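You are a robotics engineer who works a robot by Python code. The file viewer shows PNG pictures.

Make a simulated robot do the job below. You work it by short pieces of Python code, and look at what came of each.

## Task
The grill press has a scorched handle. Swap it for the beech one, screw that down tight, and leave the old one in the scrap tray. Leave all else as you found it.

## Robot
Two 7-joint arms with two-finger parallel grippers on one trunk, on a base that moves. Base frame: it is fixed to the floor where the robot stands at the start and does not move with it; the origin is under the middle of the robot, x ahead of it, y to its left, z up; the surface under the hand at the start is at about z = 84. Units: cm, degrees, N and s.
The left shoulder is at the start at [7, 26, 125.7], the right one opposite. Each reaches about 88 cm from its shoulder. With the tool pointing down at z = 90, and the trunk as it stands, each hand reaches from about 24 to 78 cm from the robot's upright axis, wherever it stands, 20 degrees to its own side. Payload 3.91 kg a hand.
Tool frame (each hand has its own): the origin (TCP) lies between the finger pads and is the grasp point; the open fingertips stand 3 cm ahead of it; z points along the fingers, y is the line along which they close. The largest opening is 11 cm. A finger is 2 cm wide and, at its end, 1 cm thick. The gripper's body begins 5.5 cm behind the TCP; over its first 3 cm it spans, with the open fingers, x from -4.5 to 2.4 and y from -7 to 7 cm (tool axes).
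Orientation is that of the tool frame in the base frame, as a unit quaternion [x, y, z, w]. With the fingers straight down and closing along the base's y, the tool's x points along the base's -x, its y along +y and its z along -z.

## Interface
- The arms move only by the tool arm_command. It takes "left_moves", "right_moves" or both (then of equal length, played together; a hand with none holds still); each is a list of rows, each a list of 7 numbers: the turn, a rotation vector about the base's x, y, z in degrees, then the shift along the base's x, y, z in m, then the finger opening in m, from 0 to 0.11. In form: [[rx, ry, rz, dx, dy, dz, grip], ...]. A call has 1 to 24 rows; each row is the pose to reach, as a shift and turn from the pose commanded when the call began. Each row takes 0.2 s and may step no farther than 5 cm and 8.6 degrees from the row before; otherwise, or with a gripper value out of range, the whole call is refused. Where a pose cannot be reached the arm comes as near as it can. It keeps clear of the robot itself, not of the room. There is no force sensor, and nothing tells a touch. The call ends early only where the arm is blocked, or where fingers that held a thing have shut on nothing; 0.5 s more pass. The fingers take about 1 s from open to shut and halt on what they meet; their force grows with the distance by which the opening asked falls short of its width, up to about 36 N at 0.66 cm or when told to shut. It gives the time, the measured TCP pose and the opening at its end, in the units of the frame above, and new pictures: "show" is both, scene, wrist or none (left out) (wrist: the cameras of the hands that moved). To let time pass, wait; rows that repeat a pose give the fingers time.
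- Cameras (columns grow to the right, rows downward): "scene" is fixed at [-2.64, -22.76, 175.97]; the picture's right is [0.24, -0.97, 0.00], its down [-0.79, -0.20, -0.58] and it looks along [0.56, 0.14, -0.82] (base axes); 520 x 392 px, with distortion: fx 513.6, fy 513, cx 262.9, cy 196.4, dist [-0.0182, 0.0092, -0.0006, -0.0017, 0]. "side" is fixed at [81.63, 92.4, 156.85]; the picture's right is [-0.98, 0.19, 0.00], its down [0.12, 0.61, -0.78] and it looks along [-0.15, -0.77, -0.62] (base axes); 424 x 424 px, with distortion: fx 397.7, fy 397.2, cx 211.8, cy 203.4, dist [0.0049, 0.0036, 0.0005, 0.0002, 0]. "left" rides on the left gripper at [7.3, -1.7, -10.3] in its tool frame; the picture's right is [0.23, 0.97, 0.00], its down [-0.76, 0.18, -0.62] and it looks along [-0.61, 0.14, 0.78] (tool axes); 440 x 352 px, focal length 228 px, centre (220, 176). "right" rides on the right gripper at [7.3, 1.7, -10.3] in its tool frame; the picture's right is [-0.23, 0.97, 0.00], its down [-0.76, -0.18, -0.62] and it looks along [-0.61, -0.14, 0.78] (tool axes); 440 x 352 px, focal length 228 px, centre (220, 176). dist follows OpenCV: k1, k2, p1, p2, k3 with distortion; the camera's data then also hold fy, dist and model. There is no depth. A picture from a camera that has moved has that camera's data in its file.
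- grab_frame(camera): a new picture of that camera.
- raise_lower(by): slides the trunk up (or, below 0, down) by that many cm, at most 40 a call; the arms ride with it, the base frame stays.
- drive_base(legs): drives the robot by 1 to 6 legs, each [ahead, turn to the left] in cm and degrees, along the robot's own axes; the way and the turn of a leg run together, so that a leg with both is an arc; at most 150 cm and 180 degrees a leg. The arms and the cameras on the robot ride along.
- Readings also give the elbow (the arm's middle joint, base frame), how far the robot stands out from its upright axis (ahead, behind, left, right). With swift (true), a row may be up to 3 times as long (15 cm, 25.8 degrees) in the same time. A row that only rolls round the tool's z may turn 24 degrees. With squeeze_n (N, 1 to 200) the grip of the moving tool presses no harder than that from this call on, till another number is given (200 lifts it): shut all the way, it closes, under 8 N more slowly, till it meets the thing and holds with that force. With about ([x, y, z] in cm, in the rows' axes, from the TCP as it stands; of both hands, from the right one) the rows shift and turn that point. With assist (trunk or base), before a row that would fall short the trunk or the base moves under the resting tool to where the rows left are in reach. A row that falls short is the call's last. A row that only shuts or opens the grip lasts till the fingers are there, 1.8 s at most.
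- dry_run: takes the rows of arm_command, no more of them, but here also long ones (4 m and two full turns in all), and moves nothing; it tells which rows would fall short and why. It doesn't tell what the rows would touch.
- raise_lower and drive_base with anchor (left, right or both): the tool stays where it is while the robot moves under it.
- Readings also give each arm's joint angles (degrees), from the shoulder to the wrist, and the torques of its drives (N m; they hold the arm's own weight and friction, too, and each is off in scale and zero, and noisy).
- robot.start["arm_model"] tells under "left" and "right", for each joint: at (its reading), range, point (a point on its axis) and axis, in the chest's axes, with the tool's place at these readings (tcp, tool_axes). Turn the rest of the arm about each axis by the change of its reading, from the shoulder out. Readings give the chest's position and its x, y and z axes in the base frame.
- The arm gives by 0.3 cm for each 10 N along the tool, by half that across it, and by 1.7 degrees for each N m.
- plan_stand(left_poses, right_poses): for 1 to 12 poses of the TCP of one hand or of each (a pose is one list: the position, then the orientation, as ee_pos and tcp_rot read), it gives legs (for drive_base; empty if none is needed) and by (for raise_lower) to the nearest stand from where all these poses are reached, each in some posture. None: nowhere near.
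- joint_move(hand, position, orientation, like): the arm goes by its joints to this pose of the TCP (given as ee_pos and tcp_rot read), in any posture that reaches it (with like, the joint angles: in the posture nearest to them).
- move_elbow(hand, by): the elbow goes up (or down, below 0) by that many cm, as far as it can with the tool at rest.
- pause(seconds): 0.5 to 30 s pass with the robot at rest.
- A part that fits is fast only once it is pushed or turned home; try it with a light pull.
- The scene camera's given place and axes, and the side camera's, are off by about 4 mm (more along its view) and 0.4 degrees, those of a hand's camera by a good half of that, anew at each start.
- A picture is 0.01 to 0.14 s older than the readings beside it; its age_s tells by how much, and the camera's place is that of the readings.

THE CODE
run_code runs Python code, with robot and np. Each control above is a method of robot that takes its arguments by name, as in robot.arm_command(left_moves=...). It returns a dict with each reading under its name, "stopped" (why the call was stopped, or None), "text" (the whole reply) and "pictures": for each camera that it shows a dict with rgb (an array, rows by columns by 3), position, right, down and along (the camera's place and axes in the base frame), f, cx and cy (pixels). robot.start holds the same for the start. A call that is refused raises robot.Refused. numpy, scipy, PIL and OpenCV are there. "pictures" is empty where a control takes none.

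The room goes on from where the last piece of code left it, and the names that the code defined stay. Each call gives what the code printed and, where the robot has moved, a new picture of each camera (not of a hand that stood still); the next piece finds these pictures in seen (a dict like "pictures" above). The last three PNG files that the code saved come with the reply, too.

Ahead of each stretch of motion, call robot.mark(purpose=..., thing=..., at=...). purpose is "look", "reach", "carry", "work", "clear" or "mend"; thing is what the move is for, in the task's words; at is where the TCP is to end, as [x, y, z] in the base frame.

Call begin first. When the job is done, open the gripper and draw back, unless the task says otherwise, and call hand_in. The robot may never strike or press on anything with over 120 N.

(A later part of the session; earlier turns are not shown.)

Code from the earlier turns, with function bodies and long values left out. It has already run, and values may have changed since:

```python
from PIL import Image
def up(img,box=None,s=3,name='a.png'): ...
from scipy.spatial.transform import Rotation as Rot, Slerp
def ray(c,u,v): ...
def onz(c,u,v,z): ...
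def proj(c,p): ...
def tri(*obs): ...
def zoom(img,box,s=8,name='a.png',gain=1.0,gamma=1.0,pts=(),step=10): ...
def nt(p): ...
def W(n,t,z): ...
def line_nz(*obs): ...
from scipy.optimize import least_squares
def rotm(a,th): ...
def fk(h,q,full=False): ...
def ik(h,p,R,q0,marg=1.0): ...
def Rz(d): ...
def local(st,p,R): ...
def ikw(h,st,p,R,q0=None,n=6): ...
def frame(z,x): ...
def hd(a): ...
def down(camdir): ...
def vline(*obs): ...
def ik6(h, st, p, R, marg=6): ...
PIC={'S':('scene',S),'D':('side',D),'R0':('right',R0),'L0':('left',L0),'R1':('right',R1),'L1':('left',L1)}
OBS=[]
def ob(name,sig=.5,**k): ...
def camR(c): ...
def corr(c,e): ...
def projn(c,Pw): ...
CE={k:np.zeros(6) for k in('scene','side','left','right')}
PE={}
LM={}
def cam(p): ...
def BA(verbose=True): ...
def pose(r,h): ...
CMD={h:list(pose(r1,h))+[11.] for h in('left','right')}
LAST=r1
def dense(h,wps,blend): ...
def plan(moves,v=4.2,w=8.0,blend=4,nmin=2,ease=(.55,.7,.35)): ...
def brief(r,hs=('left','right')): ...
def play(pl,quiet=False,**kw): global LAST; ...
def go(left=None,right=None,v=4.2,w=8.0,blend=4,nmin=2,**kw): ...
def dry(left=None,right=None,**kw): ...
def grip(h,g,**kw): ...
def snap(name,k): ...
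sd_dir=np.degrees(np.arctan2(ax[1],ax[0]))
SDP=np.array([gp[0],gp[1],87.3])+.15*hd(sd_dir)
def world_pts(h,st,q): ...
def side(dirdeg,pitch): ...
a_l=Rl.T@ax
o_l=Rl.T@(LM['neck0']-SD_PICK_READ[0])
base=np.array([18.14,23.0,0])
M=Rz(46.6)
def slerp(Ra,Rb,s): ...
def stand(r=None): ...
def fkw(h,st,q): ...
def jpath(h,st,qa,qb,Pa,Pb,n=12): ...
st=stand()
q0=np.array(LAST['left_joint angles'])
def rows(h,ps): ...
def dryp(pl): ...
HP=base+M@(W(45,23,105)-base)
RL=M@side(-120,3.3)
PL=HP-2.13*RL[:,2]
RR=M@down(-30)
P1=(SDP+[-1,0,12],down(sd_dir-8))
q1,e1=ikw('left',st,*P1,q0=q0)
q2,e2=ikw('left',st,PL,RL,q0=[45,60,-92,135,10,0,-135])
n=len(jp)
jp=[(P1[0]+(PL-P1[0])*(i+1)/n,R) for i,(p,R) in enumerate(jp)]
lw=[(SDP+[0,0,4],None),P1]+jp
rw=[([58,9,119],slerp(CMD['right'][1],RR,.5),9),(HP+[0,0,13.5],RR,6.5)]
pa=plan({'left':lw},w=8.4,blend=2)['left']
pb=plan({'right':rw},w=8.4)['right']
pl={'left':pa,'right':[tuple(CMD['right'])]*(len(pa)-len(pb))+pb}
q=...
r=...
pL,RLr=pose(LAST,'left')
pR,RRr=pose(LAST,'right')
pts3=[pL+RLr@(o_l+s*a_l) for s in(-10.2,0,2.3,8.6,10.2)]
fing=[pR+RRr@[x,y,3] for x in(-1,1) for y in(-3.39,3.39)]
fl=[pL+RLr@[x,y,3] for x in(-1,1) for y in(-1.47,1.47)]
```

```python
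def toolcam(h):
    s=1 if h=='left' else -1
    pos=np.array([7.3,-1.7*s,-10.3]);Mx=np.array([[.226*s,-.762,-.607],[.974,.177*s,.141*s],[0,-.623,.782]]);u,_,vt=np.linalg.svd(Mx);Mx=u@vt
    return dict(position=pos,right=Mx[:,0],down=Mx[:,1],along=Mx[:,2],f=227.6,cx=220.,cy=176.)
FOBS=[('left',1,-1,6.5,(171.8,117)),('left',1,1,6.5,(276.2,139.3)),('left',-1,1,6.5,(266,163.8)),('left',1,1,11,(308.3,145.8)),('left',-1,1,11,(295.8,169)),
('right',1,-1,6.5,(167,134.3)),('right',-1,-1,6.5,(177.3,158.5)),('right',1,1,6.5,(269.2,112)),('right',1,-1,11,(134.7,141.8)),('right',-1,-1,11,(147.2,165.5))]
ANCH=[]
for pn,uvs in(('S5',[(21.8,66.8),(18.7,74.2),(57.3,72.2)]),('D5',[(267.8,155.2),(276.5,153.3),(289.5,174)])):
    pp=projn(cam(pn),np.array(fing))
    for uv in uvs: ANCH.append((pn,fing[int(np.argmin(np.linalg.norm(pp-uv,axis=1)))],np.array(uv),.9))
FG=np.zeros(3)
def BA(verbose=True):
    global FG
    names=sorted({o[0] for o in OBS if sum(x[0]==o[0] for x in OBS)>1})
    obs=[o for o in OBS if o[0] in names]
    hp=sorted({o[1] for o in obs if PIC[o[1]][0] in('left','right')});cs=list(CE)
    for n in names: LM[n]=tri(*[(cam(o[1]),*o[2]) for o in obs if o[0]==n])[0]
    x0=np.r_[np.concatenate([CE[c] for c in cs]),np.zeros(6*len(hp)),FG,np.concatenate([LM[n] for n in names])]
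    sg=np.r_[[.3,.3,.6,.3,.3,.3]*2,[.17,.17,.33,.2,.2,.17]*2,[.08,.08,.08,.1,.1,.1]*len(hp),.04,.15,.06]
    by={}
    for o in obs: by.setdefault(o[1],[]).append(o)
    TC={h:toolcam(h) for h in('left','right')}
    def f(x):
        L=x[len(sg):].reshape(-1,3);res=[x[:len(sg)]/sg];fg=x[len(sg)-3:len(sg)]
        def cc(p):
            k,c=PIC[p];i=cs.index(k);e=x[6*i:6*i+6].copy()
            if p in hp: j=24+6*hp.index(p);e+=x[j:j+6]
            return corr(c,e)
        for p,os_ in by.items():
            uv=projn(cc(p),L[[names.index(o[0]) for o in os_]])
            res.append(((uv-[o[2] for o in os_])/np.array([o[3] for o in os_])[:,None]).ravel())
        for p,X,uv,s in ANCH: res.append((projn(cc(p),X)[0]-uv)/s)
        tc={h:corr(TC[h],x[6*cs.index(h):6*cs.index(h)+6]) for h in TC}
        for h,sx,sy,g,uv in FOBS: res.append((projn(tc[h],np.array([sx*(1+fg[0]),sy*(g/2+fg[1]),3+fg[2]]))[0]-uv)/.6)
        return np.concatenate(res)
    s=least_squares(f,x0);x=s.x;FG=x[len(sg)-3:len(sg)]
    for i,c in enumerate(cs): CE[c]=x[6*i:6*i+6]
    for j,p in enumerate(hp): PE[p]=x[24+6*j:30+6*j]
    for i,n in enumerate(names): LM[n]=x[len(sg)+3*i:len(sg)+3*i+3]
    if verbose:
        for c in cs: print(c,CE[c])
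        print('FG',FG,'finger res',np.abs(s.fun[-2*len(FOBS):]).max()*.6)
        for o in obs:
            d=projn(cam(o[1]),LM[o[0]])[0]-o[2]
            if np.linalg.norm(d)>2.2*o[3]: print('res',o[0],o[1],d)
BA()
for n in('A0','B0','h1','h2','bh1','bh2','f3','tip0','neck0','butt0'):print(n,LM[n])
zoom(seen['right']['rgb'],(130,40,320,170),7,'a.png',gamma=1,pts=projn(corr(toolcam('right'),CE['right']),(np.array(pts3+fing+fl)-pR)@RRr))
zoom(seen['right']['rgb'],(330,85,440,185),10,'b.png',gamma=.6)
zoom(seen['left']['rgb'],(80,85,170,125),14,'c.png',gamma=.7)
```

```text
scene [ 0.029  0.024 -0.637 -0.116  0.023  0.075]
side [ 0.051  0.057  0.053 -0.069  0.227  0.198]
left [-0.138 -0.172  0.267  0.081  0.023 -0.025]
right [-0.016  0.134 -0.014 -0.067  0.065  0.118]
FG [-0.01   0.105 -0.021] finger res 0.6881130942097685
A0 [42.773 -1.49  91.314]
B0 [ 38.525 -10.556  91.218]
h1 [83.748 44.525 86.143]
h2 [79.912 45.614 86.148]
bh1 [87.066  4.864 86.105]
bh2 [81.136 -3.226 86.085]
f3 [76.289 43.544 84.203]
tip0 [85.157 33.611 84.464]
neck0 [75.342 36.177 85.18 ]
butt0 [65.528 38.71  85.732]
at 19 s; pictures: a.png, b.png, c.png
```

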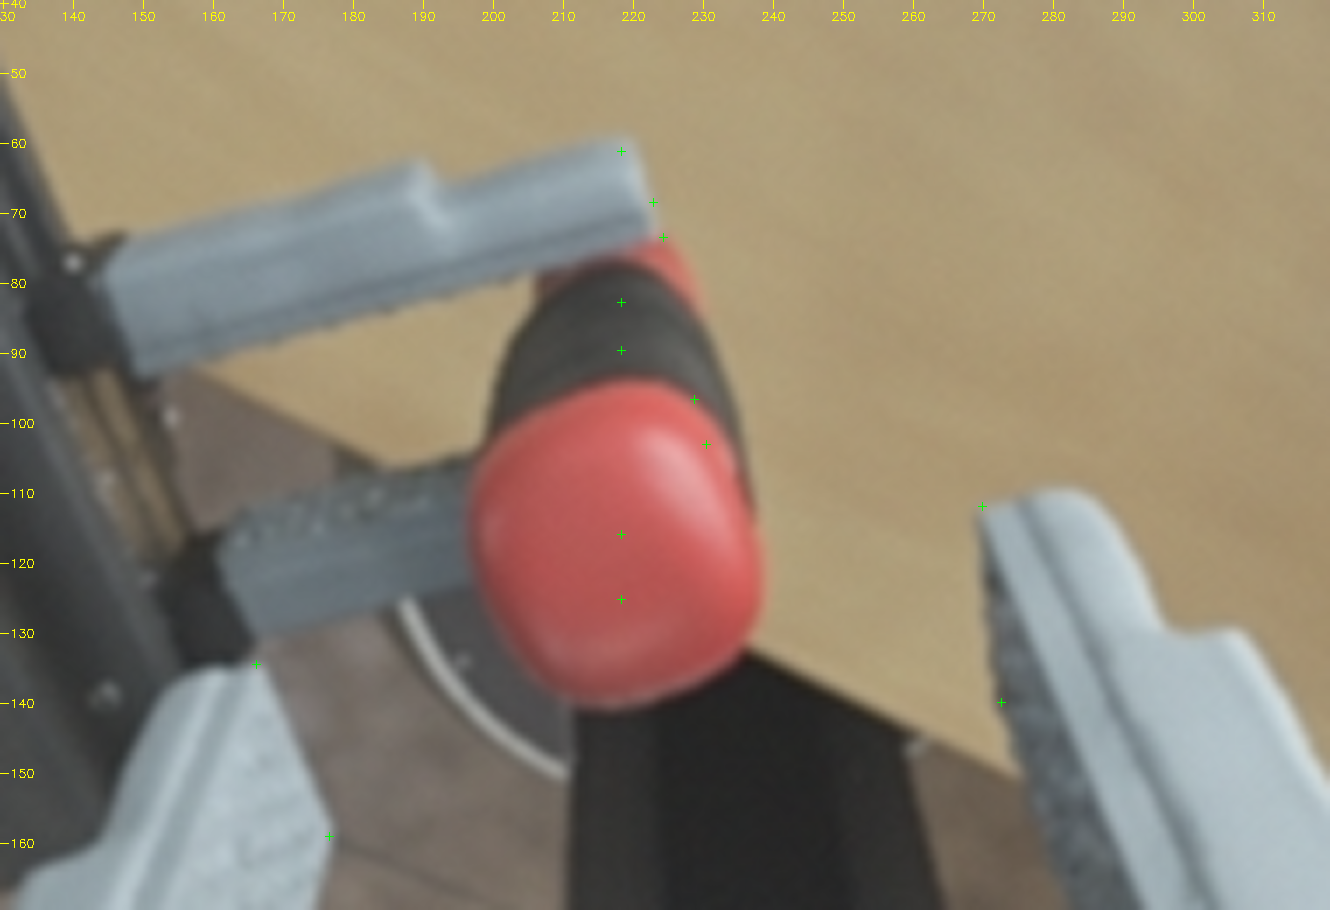

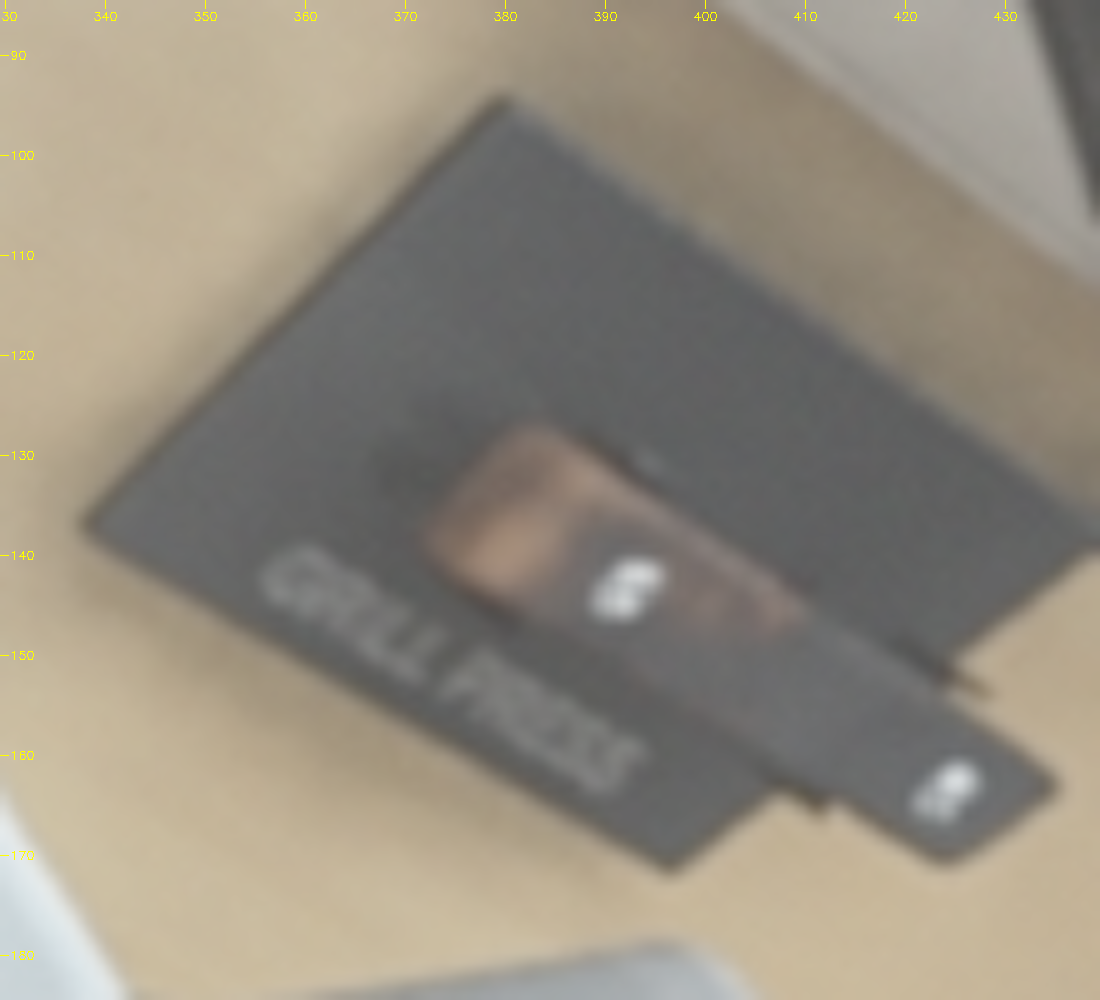

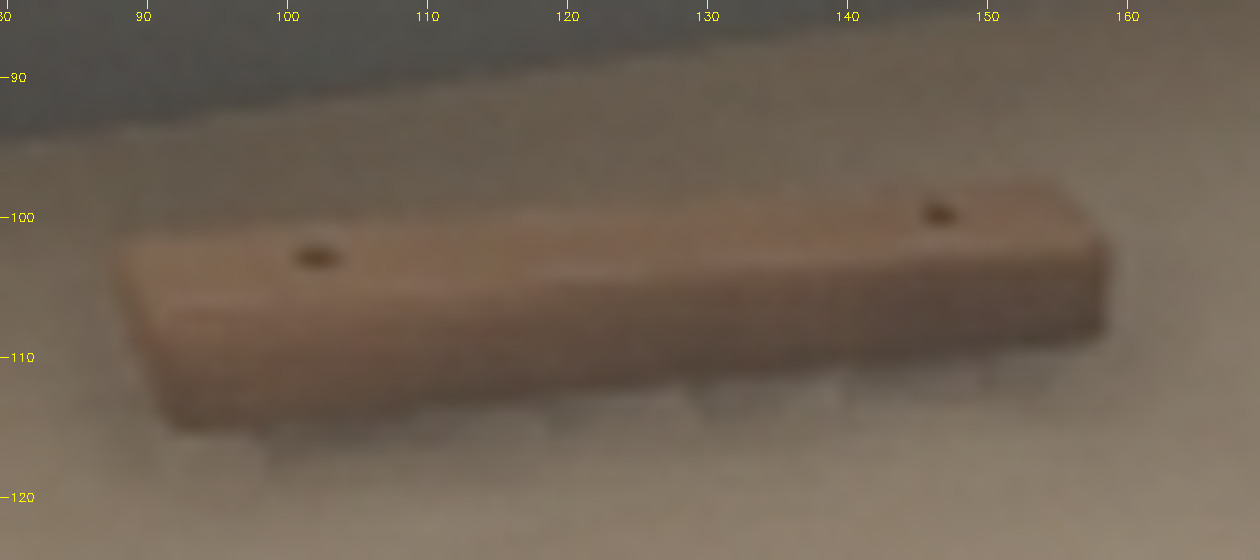

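```python
ob('c1',.7,R5=(379.8,94.2));ob('c3',.7,R5=(337.8,137.2));ob('c4',.7,R5=(396.6,172.5));ob('A0',R5=(392.2,143.5));ob('B0',R5=(424,163.8))
ob('bh1',.3,L5=(102.1,102.8));ob('bh2',.3,L5=(146.5,99.8))
p=CMD['right'][0]+RRr@[0,-.15,7.7]
robot.mark(purpose='reach',thing='screwdriver',at=list(map(float,p)))
r=go(right=[(p,None,5)],v=3)
r=grip('right',0)
HO={'left':[x.copy() for x in CMD['left'][:2]],'right':[x.copy() for x in CMD['right'][:2]],'st':stand(),'r':LAST}
snap('L6','left');snap('R6','right');snap('D6','side')
brief(LAST,['left'])
```

```text
MSG ["right joints allow a turn about the tool's z of: [160.0, -190.0]"]
t 20.2 stopped: None chest z 125.82
  right [ 55.55  32.33 110.7 ] err [ 0.109  0.02  -0.1  ] [-0.08 -0.24  0.08] grip 4.87 
    q [121.0, -11.1, -100.8, 104.4, -65.7, 25.0, 13.9] tau [17.27, 4.38, 6.86, -2.18, -0.17, 0.1, 0.02]
MSG ["right joints allow a turn about the tool's z of: [160.0, -190.0]"]
t 20.8 stopped: None chest z 125.82
  right [ 55.58  32.3  110.71] err [ 0.139 -0.01  -0.09 ] [ 0.15 -0.21  0.2 ] grip 2.88 
    q [121.0, -11.0, -100.8, 104.5, -65.6, 24.9, 13.8] tau [16.44, 5.79, 5.63, -1.65, -0.72, 0.05, -0.02]
t 20.8 stopped: None chest z 125.82
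  left [ 54.93  34.24 105.  ] err [ 0.043  0.003 -0.123] [0.11 0.46 0.09] grip 2.66 
    q [71.7, 57.4, -119.6, 135.7, 22.2, 1.6, -128.0] tau [9.68, 2.92, 6.03, 6.46, 2.76, 1.65, -0.2]
at 21 s; pictures: scene, right, side
```

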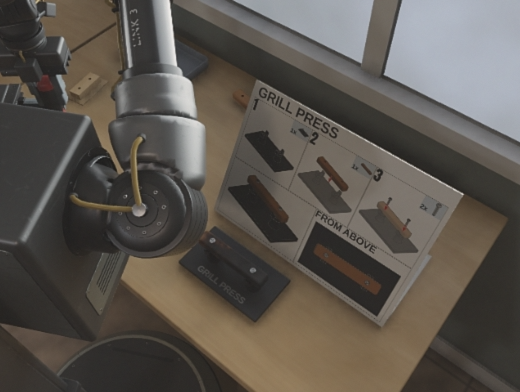

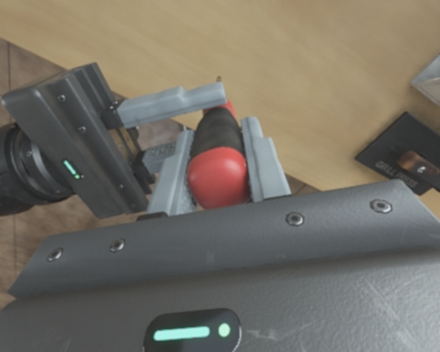

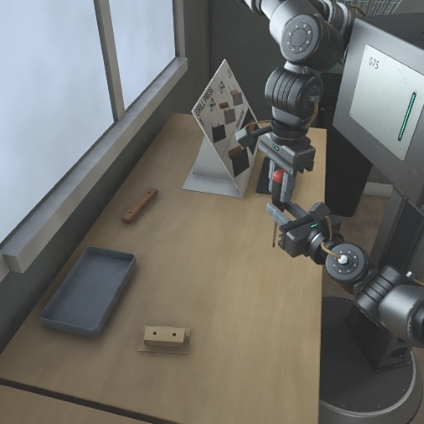

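```python
BA(False);A=LM['A0'].copy();B=LM['B0'].copy();print(nt(A),nt(B))
def pre(p): return base+M@(p-base)
lp=pre(W(39.4,25.5,94));rp=pre(W(39.4,16.5,112.3))
lw=[(CMD['left'][0]-4*CMD['left'][1][:,2],None,6),(lp,M@side(-114.6,18),6)]
rw=[(rp,M@down(-164))]
dry(left=lw,right=rw,w=8.4)
robot.mark(purpose='clear',thing='screwdriver',at=list(map(float,lp)))
grip('left',6,quiet=True)
robot.mark(purpose='carry',thing='screwdriver',at=[float(A[0]),float(A[1]),112.3])
r=go(left=lw,right=rw,w=8.4)
```

```text
[39.531 16.401 91.417] [39.437  6.393 91.384]
18 rows: every row is in reach
MSG ["left joints allow a turn about the tool's z of: [40.0, -300.0]"]
MSG ["left joints allow a turn about the tool's z of: [20.0, -310.0]", "right joints allow a turn about the tool's z of: [10.0, -330.0]"]
t 25.7 stopped: None chest z 125.96
  left [49.47 32.64 93.95] err [ 0.104  0.22  -0.05 ] [-0.16 -0.06  0.3 ] grip 6.05 
    q [54.1, 52.3, -119.6, 136.4, 24.0, -16.3, -144.5] tau [7.82, 4.61, 4.17, 7.93, 1.82, 1.69, -0.15]
  right [ 52.91  24.31 112.14] err [ 0.173  0.235 -0.16 ] [-0.16  0.04  0.07] grip 2.88 
    q [120.4, 0.4, -94.8, 122.4, -69.1, 23.1, 155.1] tau [17.06, 2.28, 6.82, -1.68, -0.13, 0.02, 0.05]
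at 26 s; pictures: scene, right, left, side
```

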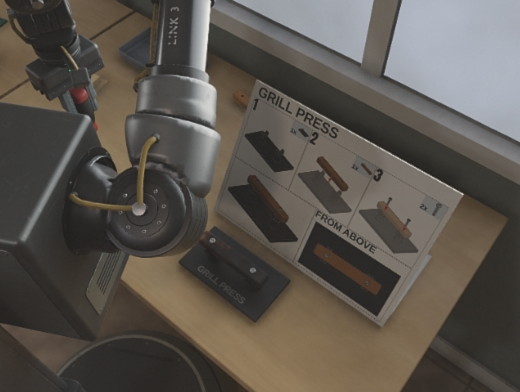

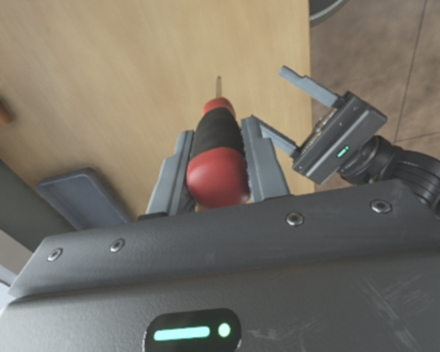

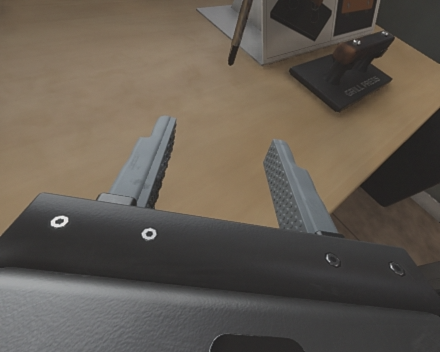

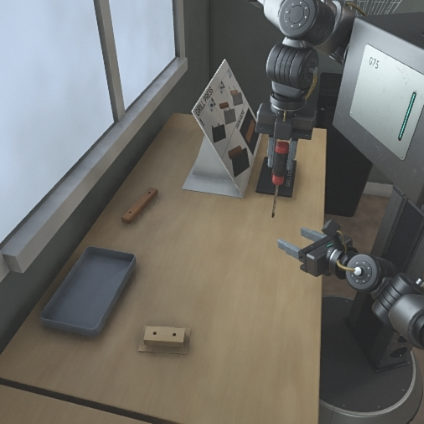

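```python
PIC['L7']=('left',seen['left']);PIC['R7']=('right',seen['right']);PIC['D7']=('side',seen['side']);r7=LAST
def avg(k,n=6):
    return np.mean([robot.grab_frame(camera=k)['pictures'][k]['rgb'].astype(np.float32) for i in range(n)],0)
iL=avg('left');iR=avg('right');iD=avg('side')
a=zoom(iL,(215,25,255,75),18,None,gamma=.6);b=zoom(iR,(200,60,240,110),18,None,gamma=1);c=zoom(iD,(263,180,283,230),18,None,gamma=.8)
Image.fromarray(np.hstack([a,b,c])).save('a.png')
zoom(iL,(280,20,405,120),10,'b.png',gamma=.5,gain=1.3)
```

```text
at 26 s; pictures: a.png, b.png
```

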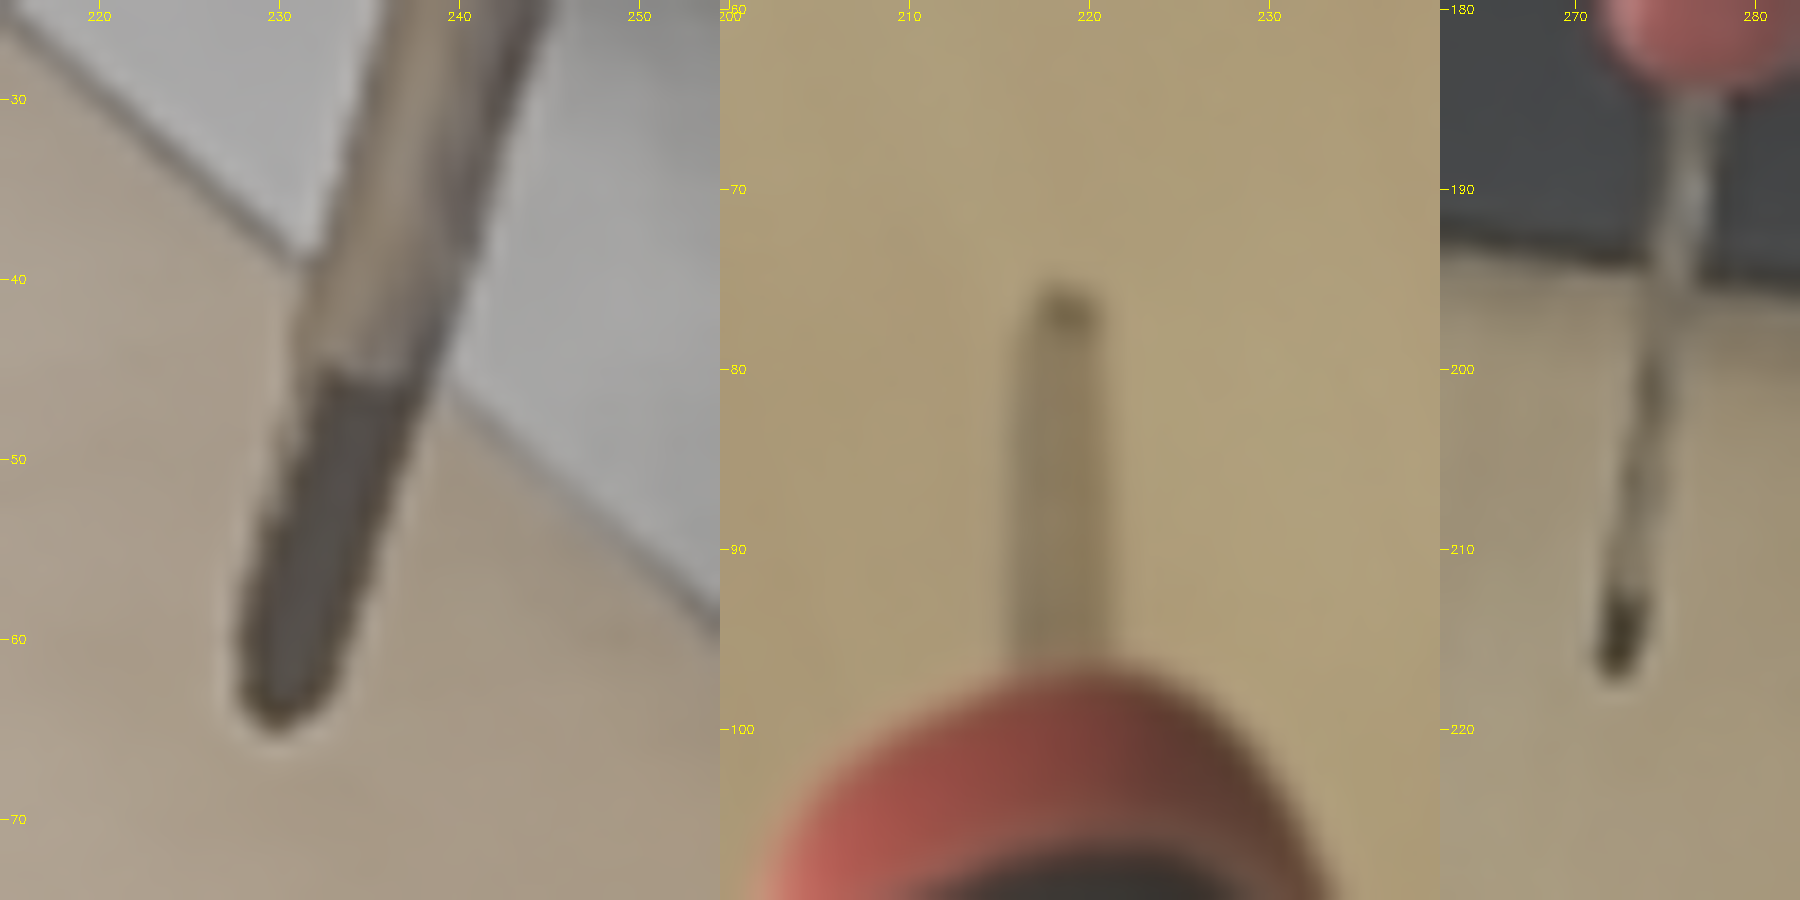

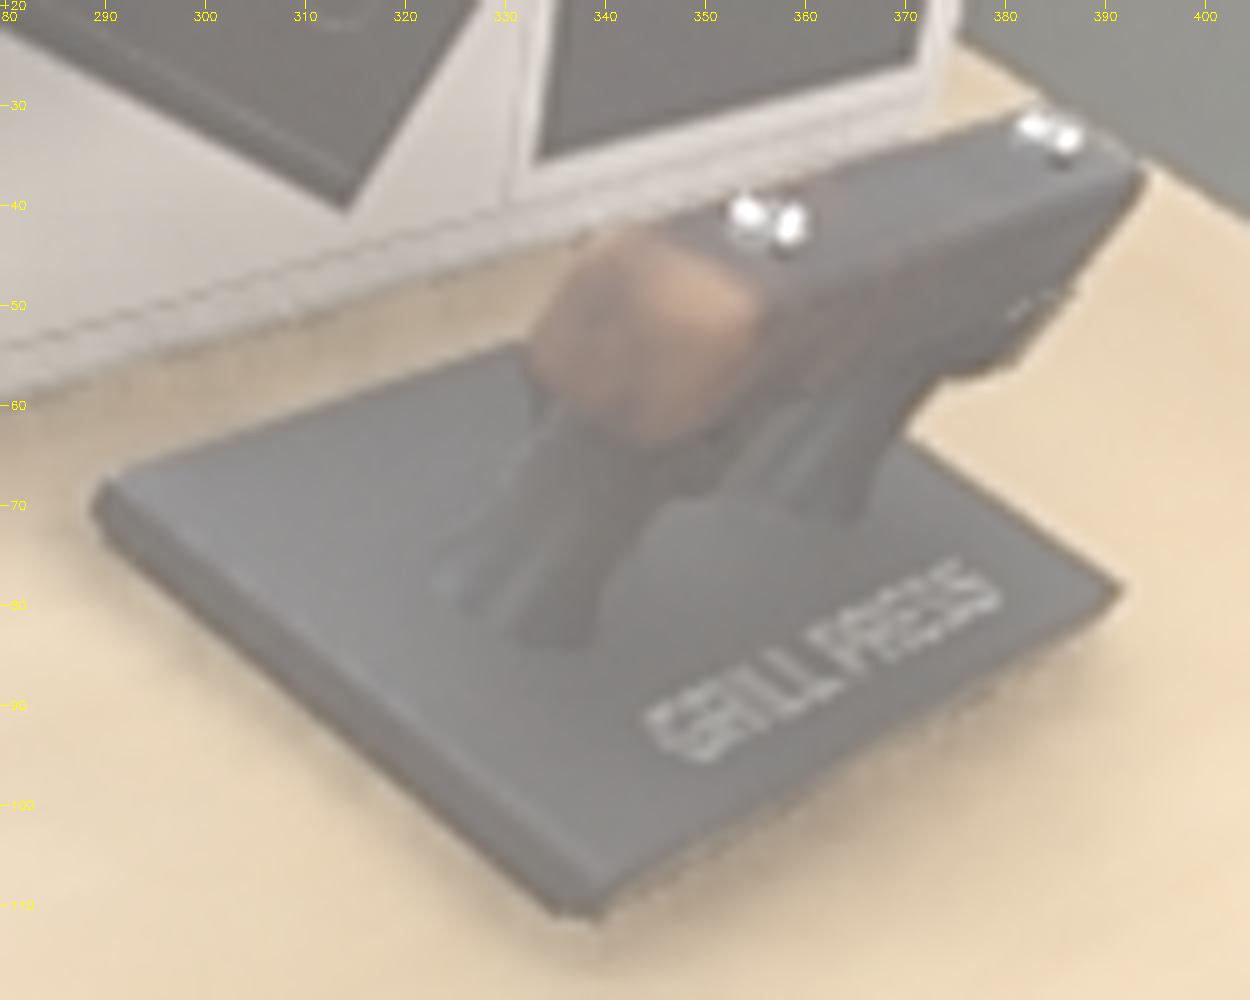

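```python
ob('tip7',L7=(230.2,63.2),R7=(218.9,76.5),D7=(272.3,216.6));ob('A0',.7,L7=(356.2,41.5));ob('B0',.7,L7=(384.4,33));ob('c1',.8,L7=(290,67));ob('c3',.8,L7=(340,108.3));ob('c4',.8,L7=(392.3,78.3))
BA();p,R=pose(r7,'right');print('tip',LM['tip7'],R.T@(LM['tip7']-p));print(LM['A0'],LM['B0'],LM['c1'],LM['c3'])
robot.mark(purpose='carry',thing='screwdriver',at=[float(A[0]),float(A[1]),112.3])
r=robot.drive_base(legs=[[0,-46.5]]);LAST=r;print(r['text'])
for h in CMD: CMD[h][:2]=pose(r,h)
print(nt(CMD['left'][0]),nt(CMD['right'][0]))
```

```text
scene [ 0.046  0.024 -0.549 -0.055  0.022 -0.008]
side [0.047 0.187 0.065 0.054 0.217 0.196]
left [-0.139 -0.191  0.222 -0.067  0.017 -0.03 ]
right [-0.017  0.133 -0.047 -0.138  0.072  0.139]
FG [-0.009  0.109 -0.042] finger res 0.7041723083349893
tip [52.964 24.088 94.714] [ 0.125 -0.138 17.427]
[42.795 -1.543 91.485] [ 38.544 -10.601  91.463] [49.726  0.696 85.091] [39.985  5.218 85.073]
time: 28.6
left_ee_pos: [46.95, 7.02, 93.97]
left_tcp_rot: [-0.441, 0.677, -0.322, -0.494]
left_grip_width: 6.05
left_joint angles: [54.1, 52.3, -119.5, 136.4, 23.8, -16.3, -144.3]
left_joint torques: [7.94, 5.34, 4.21, 7.74, 1.77, 1.7, -0.16]
left_elbow: [74.82, 44.05, 109.77]
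right_ee_pos: [43.28, -1.17, 112.29]
right_tcp_rot: [-0.145, 0.989, 0.0, -0.001]
right_grip_width: 2.88
right_joint angles: [120.5, 0.3, -94.7, 122.5, -69.1, 23.2, 155.1]
right_joint torques: [16.1, 3.06, 6.78, -1.79, -0.03, 0.03, 0.0]
right_elbow: [31.28, -21.35, 144.58]
trunk travel left (down, up): [-76.9, 17.1]
robot x, y, heading: [18.14, 22.92, -43.3]
stands out: [48.0, 28.4, 62.0, 32.3]
chest position: [18.03, 22.89, 125.82]
chest axes: [[0.7269, -0.6867, -0.0003], [0.6867, 0.7269, 0.0002], [0.0001, -0.0003, 1.0]]
[39.766 25.927 93.97 ] [ 39.839  16.953 112.29 ]
at 29 s; pictures: scene, right, left, side
```

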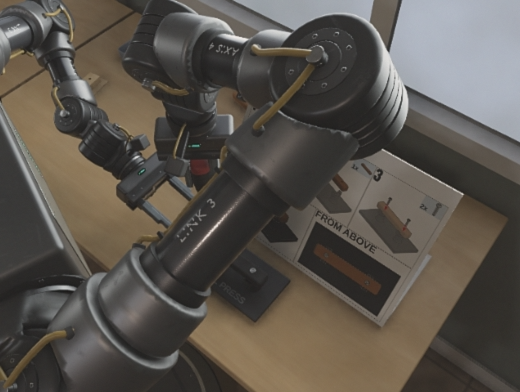

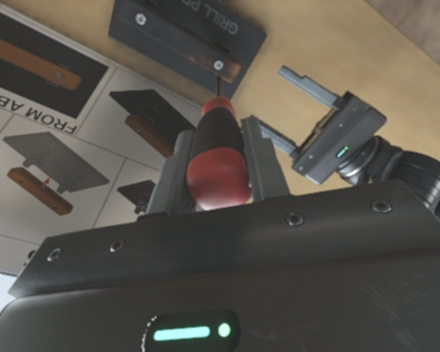

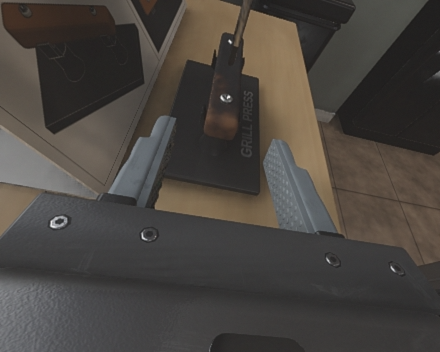

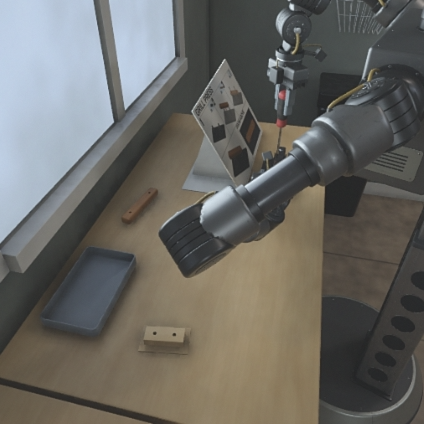

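```python
PIC['L8']=('left',seen['left']);PIC['R8']=('right',seen['right']);r8=LAST
iL=avg('left');iR=avg('right')
zoom(iL,(195,25,260,145),11,'a.png',gamma=.55,gain=1.3)
zoom(iR,(100,0,275,110),8,'b.png',gamma=.6,gain=1.1)
a=zoom(iL,(215,88,237,110),30,None,gamma=.6,step=5);b=zoom(iR,(208,54,230,76),30,None,gamma=.8,step=5);c=zoom(iR,(130,8,152,30),30,None,gamma=.8,step=5)
Image.fromarray(np.hstack([a,b,c])).save('c.png')
```

```text
at 29 s; pictures: a.png, b.png, c.png
```

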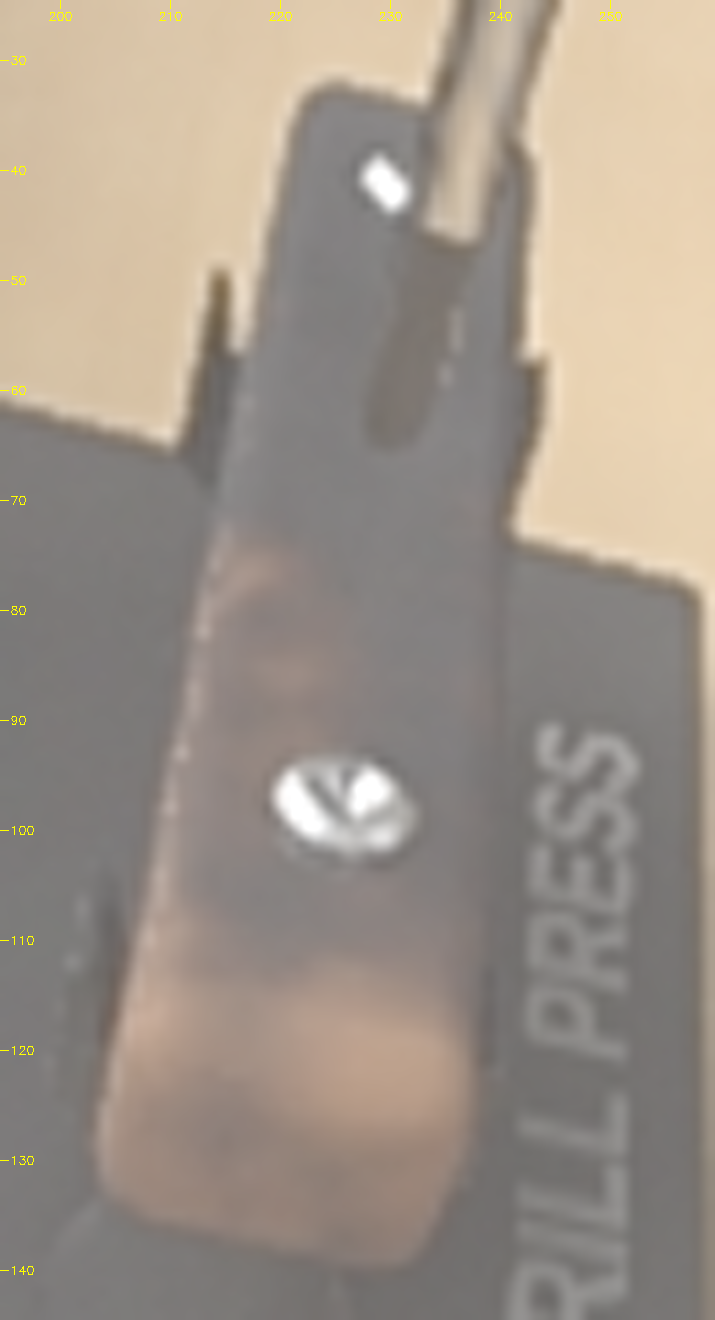

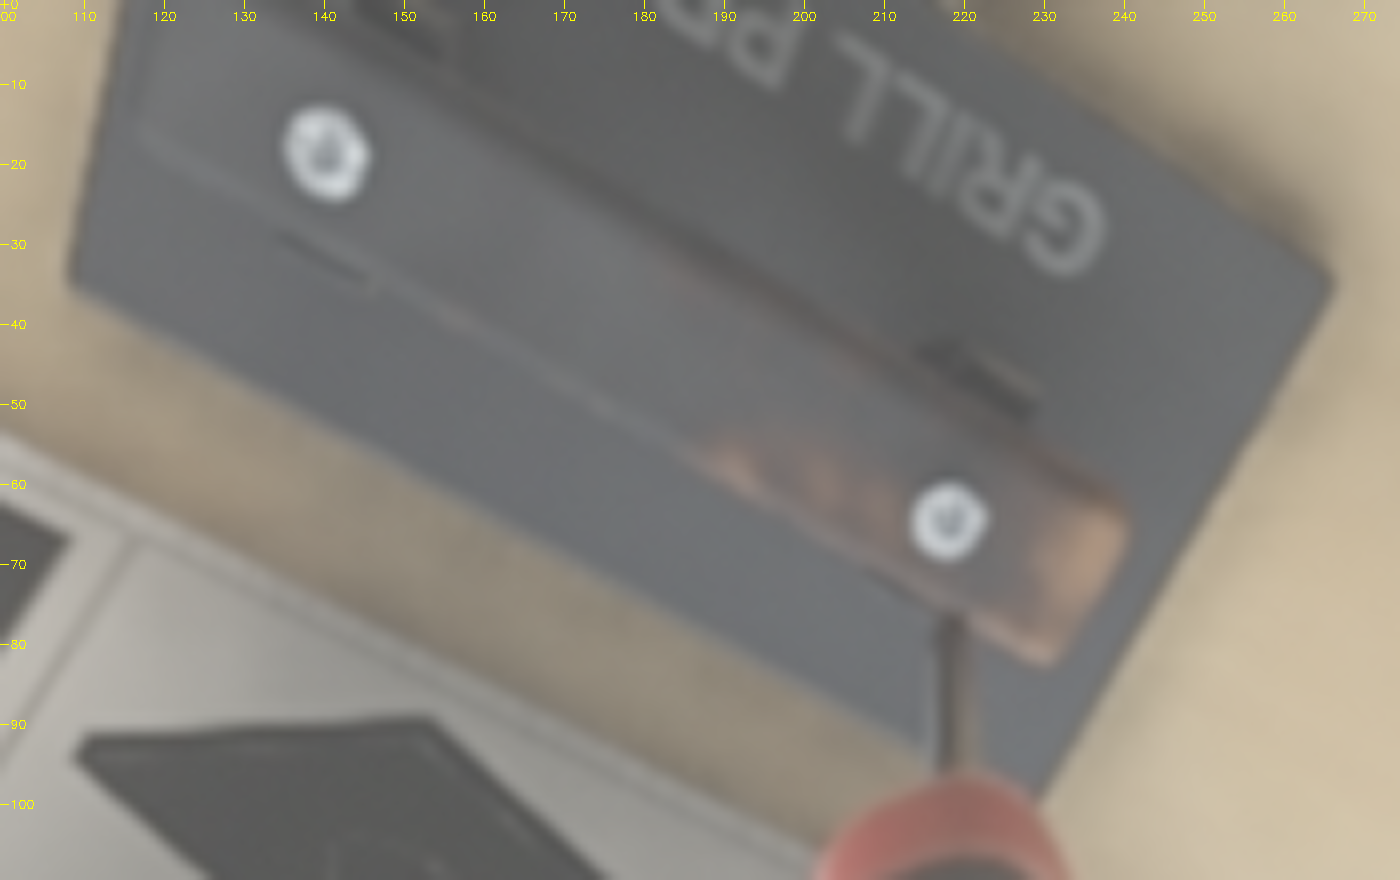

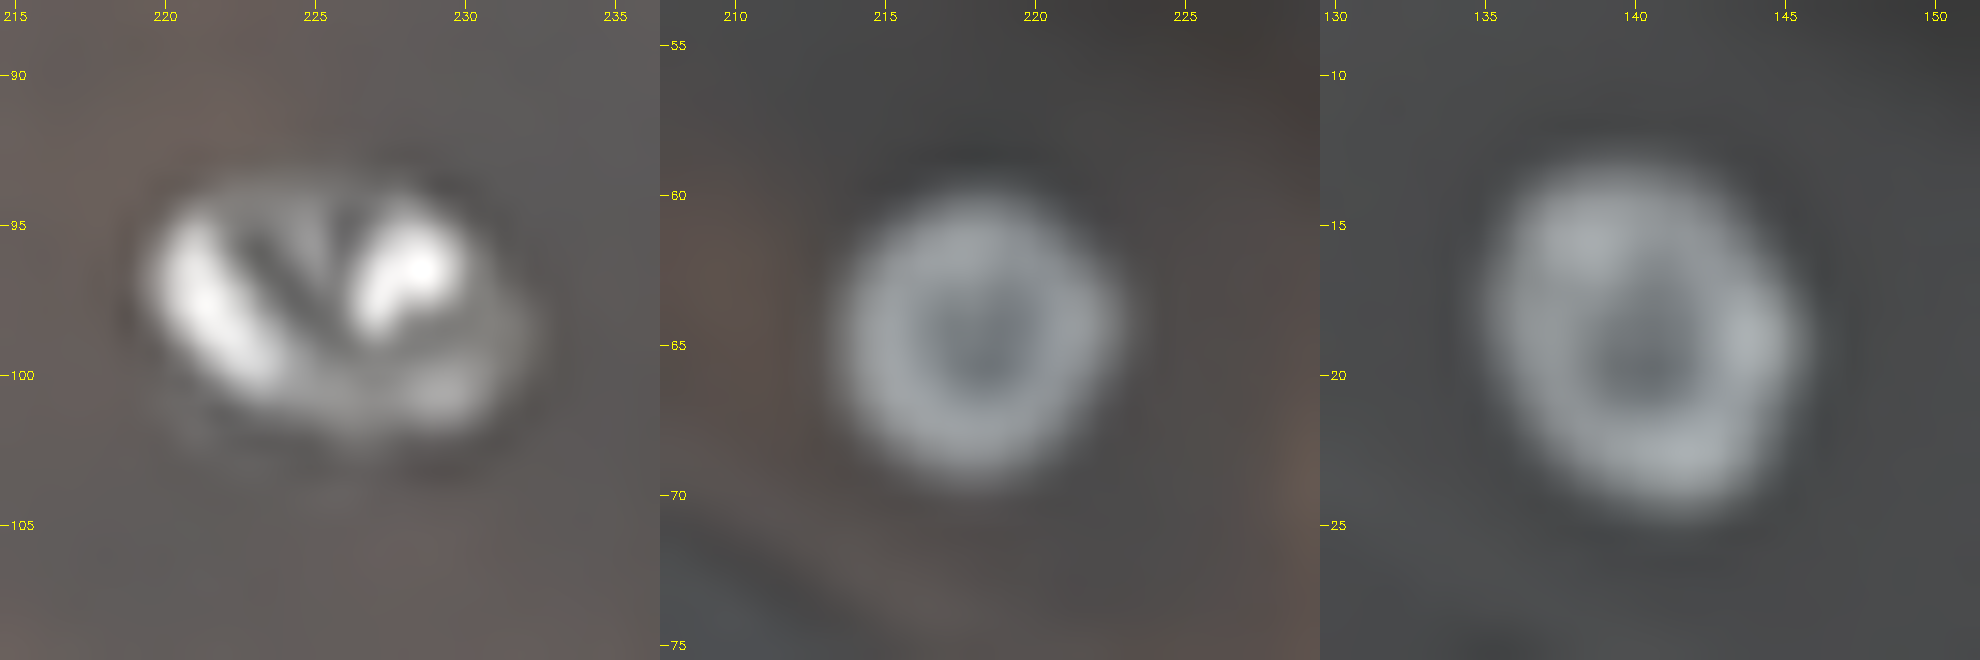

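```python
ob('A0',.4,L8=(225.6,97.8),R8=(218.1,64.6));ob('B0',.4,R8=(140.2,18.7));ob('tip8',L8=(230.2,63.2),R8=(218.9,76.5));ob('c2',.8,R8=(108.3,35.3));ob('c3',.8,R8=(266.8,35))
BA();A=LM['A0'].copy();B=LM['B0'].copy();p,R=pose(r8,'right');print(nt(A),nt(B),'tip',nt(LM['tip8']),R.T@(LM['tip8']-p))
def tcp_from(pn):
    k=PIC[pn][0];c=cam(pn);tc=corr(toolcam(k),CE[k]);R=camR(c)@camR(tc).T;return c['position']-R@tc['position'],R
for pn,h in(('L8','left'),('R8','right')):
    p,R=tcp_from(pn);print(h,p-CMD[h][0],np.degrees(Rot.from_matrix(R@CMD[h][1].T).as_rotvec()))
U=(A-B);U[2]=0;U/=np.linalg.norm(U);pdir=np.degrees(np.arctan2(U[1],U[0]));print(pdir)
CMD['left'][0]=(CMD['left'][0]+2*tcp_from('L8')[0])/3;CMD['right'][0]=(CMD['right'][0]+2*tcp_from('R8')[0])/3
TIP=CMD['right'][1].T@(LM['tip8']-CMD['right'][0]);print(TIP)
STEADY=(np.r_[(A+1.95*U)[:2],90.25],side(pdir-180,18))
Rs=down(-168);ps=A+[0,0,.7]-Rs@TIP
robot.mark(purpose='reach',thing='grill press',at=list(map(float,STEADY[0])))
r=go(left=[(*STEADY,5.0)],right=[(ps,Rs)],v=2.5)
```

```text
scene [ 0.017  0.046 -0.547 -0.055  0.029  0.026]
side [0.061 0.135 0.074 0.01  0.209 0.227]
left [-0.135 -0.199  0.23  -0.088  0.005 -0.014]
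right [-0.007  0.135 -0.043 -0.127  0.038  0.122]
FG [-0.009  0.107 -0.043] finger res 0.7155635729371284
[39.536 16.446 91.43 ] [39.447  6.434 91.409] tip [39.96  16.798 94.729] [-0.024 -0.201 17.561]
left [-0.113  0.045 -0.036] [0.075 0.074 0.027]
right [-0.046 -0.057 -0.059] [-0.138 -0.072 -0.11 ]
64.89223160409836
[-0.064 -0.174 17.522]
MSG ["left joints allow a turn about the tool's z of: [30.0, -310.0]", "right joints allow a turn about the tool's z of: [10.0, -330.0]"]
t 30.0 stopped: None chest z 125.9
  left [43.67  0.47 90.41] err [0.049 0.209 0.16 ] [ 0.3  -0.16  0.23] grip 5.06 
    q [52.3, 38.4, -116.8, 125.9, 23.9, -20.2, -140.5] tau [9.62, 3.06, 5.22, 7.07, 1.9, 1.72, -0.16]
  right [ 42.69  -1.26 109.76] err [-0.005  0.088  0.108] [-0.02  0.23 -0.07] grip 2.88 
    q [117.3, 0.0, -96.4, 124.6, -68.9, 18.8, 161.3] tau [17.07, 2.11, 6.95, -1.63, -0.1, 0.13, -0.01]
at 30 s; pictures: scene, right, left, side
```

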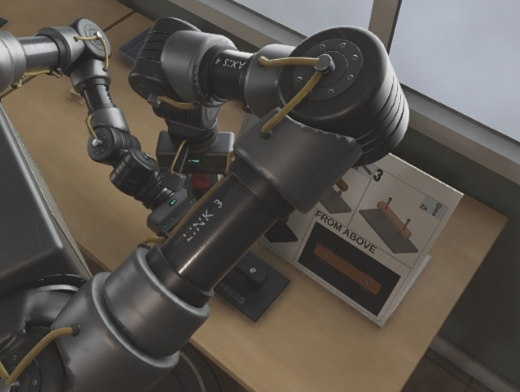

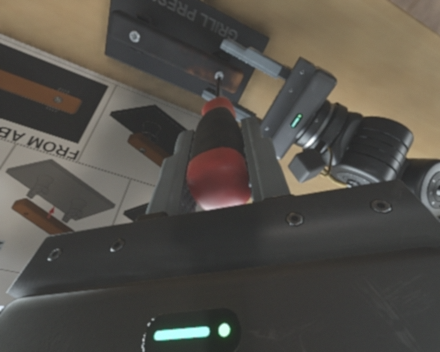

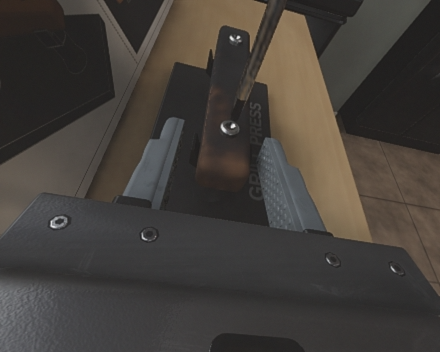

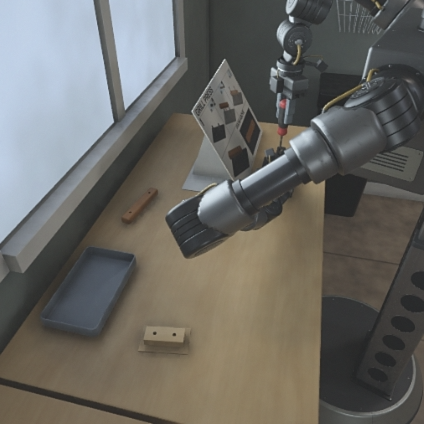

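```python
PIC['L9']=('left',seen['left']);PIC['R9']=('right',seen['right']);r9=LAST
iL=avg('left');iR=avg('right');iL9=iL
tl=corr(toolcam('left'),CE['left'])
zoom(iL,(140,15,300,205),7,'a.png',gamma=.5,gain=1.4,pts=projn(tl,np.array([[2,0,1.5],[1,-2.6,3],[1,2.6,3],[5.1,0,11]])))
a=zoom(iL,(215,95,255,143),18,None,gamma=.55,step=5);b=zoom(iR,(207,64,231,88),36,None,gamma=.7,step=5);c=zoom(iL,(224,27,248,51),36,None,gamma=.6,step=5)
Image.fromarray(np.hstack([a,b,c])).save('c.png')
```

```text
at 30 s; pictures: a.png
```

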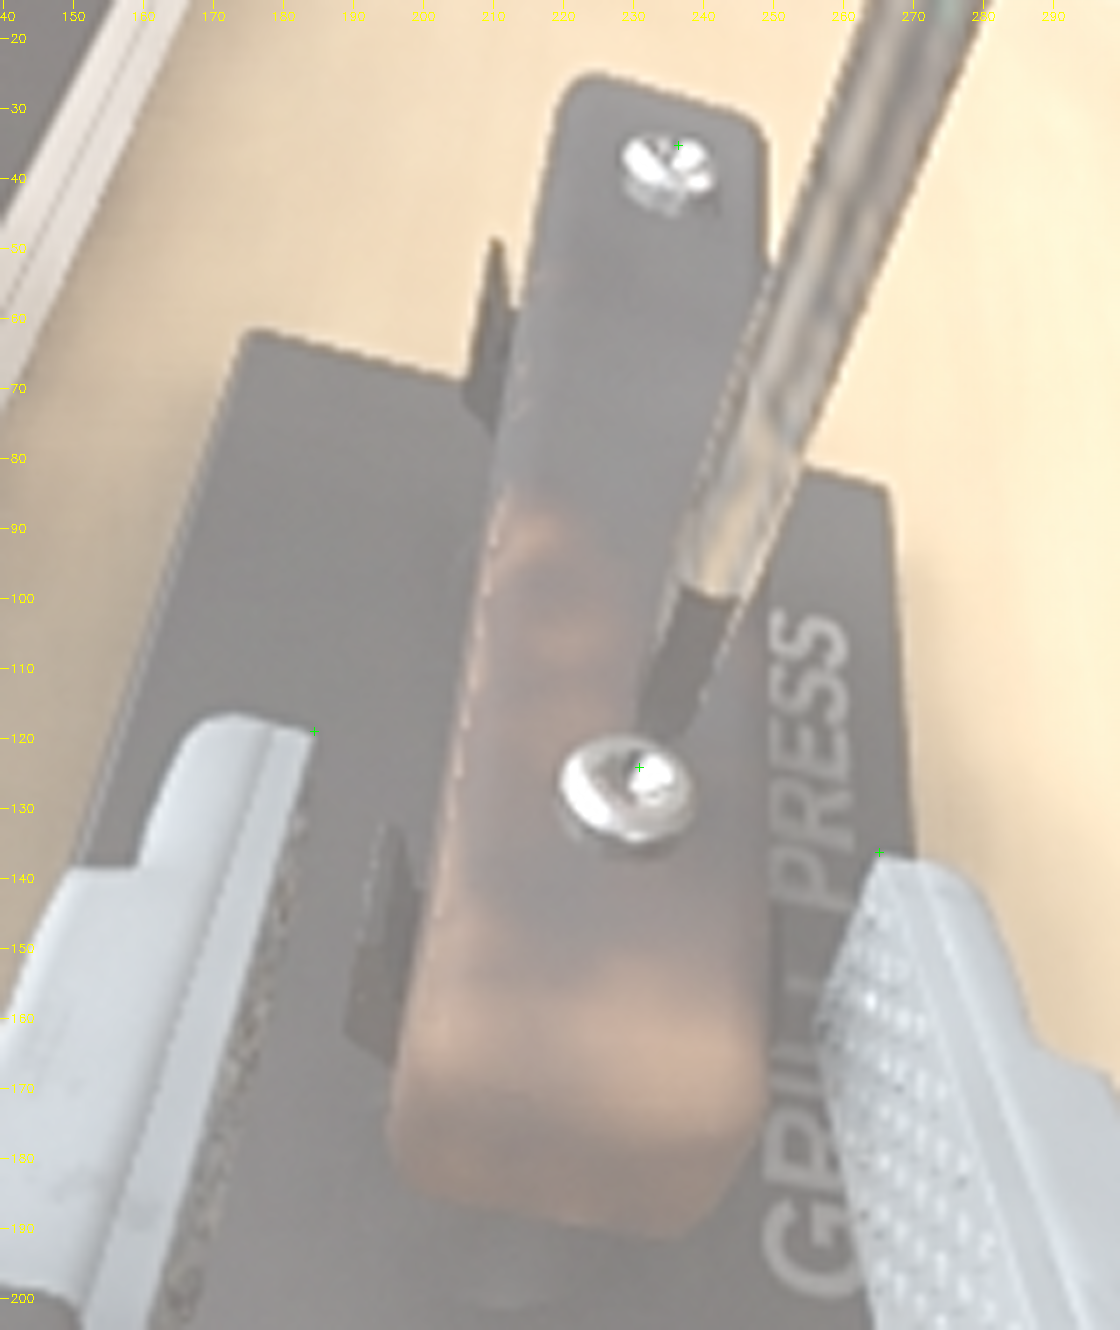

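```python
ob('A0',.4,L9=(228.9,126.6));ob('B0',.4,L9=(234.8,37.8));ob('c2',.7,L9=(175,61));ob('c4',.7,L9=(266.3,84))
_play=play
def play(pl,quiet=False,**kw):
    global LAST
    n=len(next(iter(pl.values())));k=-(-n//24);cuts=np.linspace(0,n,k+1).round().astype(int)
    for a,b in zip(cuts,cuts[1:]):
        r=robot.arm_command(**{h+'_moves':rows(h,ps[a:b]) for h,ps in pl.items()},**kw);LAST=r
        for h,ps in pl.items(): CMD[h]=list(ps[b-1])
        LOG.append((r,{h:[np.copy(x) for x in CMD[h]] for h in CMD}))
        extra=[l for l in r['text'].split('\n') if not l.startswith(('time','left_','right_','trunk travel','robot x','stands out','chest')) and 'joints allow' not in l]
        if extra: print('MSG',extra)
        if r['stopped'] or any('short' in l for l in extra):
            brief(r,list(pl))
            for h in pl: CMD[h][:2]=pose(r,h)
            raise RuntimeError('stopped')
    if not quiet: brief(r,list(pl))
    return r
LOG=[]
r=grip('left',0)
def view(name,cl=(229,120),cr=(219,76),fn='a.png',hl=22,hr=11):
    global iL,iR
    snap('L'+name,'left');snap('R'+name,'right');iL=avg('left');iR=avg('right')
    a=zoom(iL,(cl[0]-hl,max(0,cl[1]-hl),cl[0]+hl,max(0,cl[1]-hl)+2*hl),352/hl,None,gamma=.55,step=5);b=zoom(iR,(cr[0]-hr,cr[1]-hr,cr[0]+hr,cr[1]+hr),352/hr,None,gamma=.7,step=5)
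    im=np.hstack([a,b]);IM[name]=(iL,iR)
    if fn: Image.fromarray(im).save(fn)
    return im
IM={}
view('10');
```

```text
t 31.0 stopped: None chest z 125.9
  left [43.69  0.46 90.38] err [0.069 0.199 0.13 ] [ 0.14 -0.04  0.08] grip 3.79 
    q [52.3, 38.5, -116.8, 125.8, 23.8, -20.0, -140.4] tau [9.47, 2.64, 4.87, 6.92, 1.76, 1.7, 0.04]
at 31 s; pictures: scene, left, side, a.png
```

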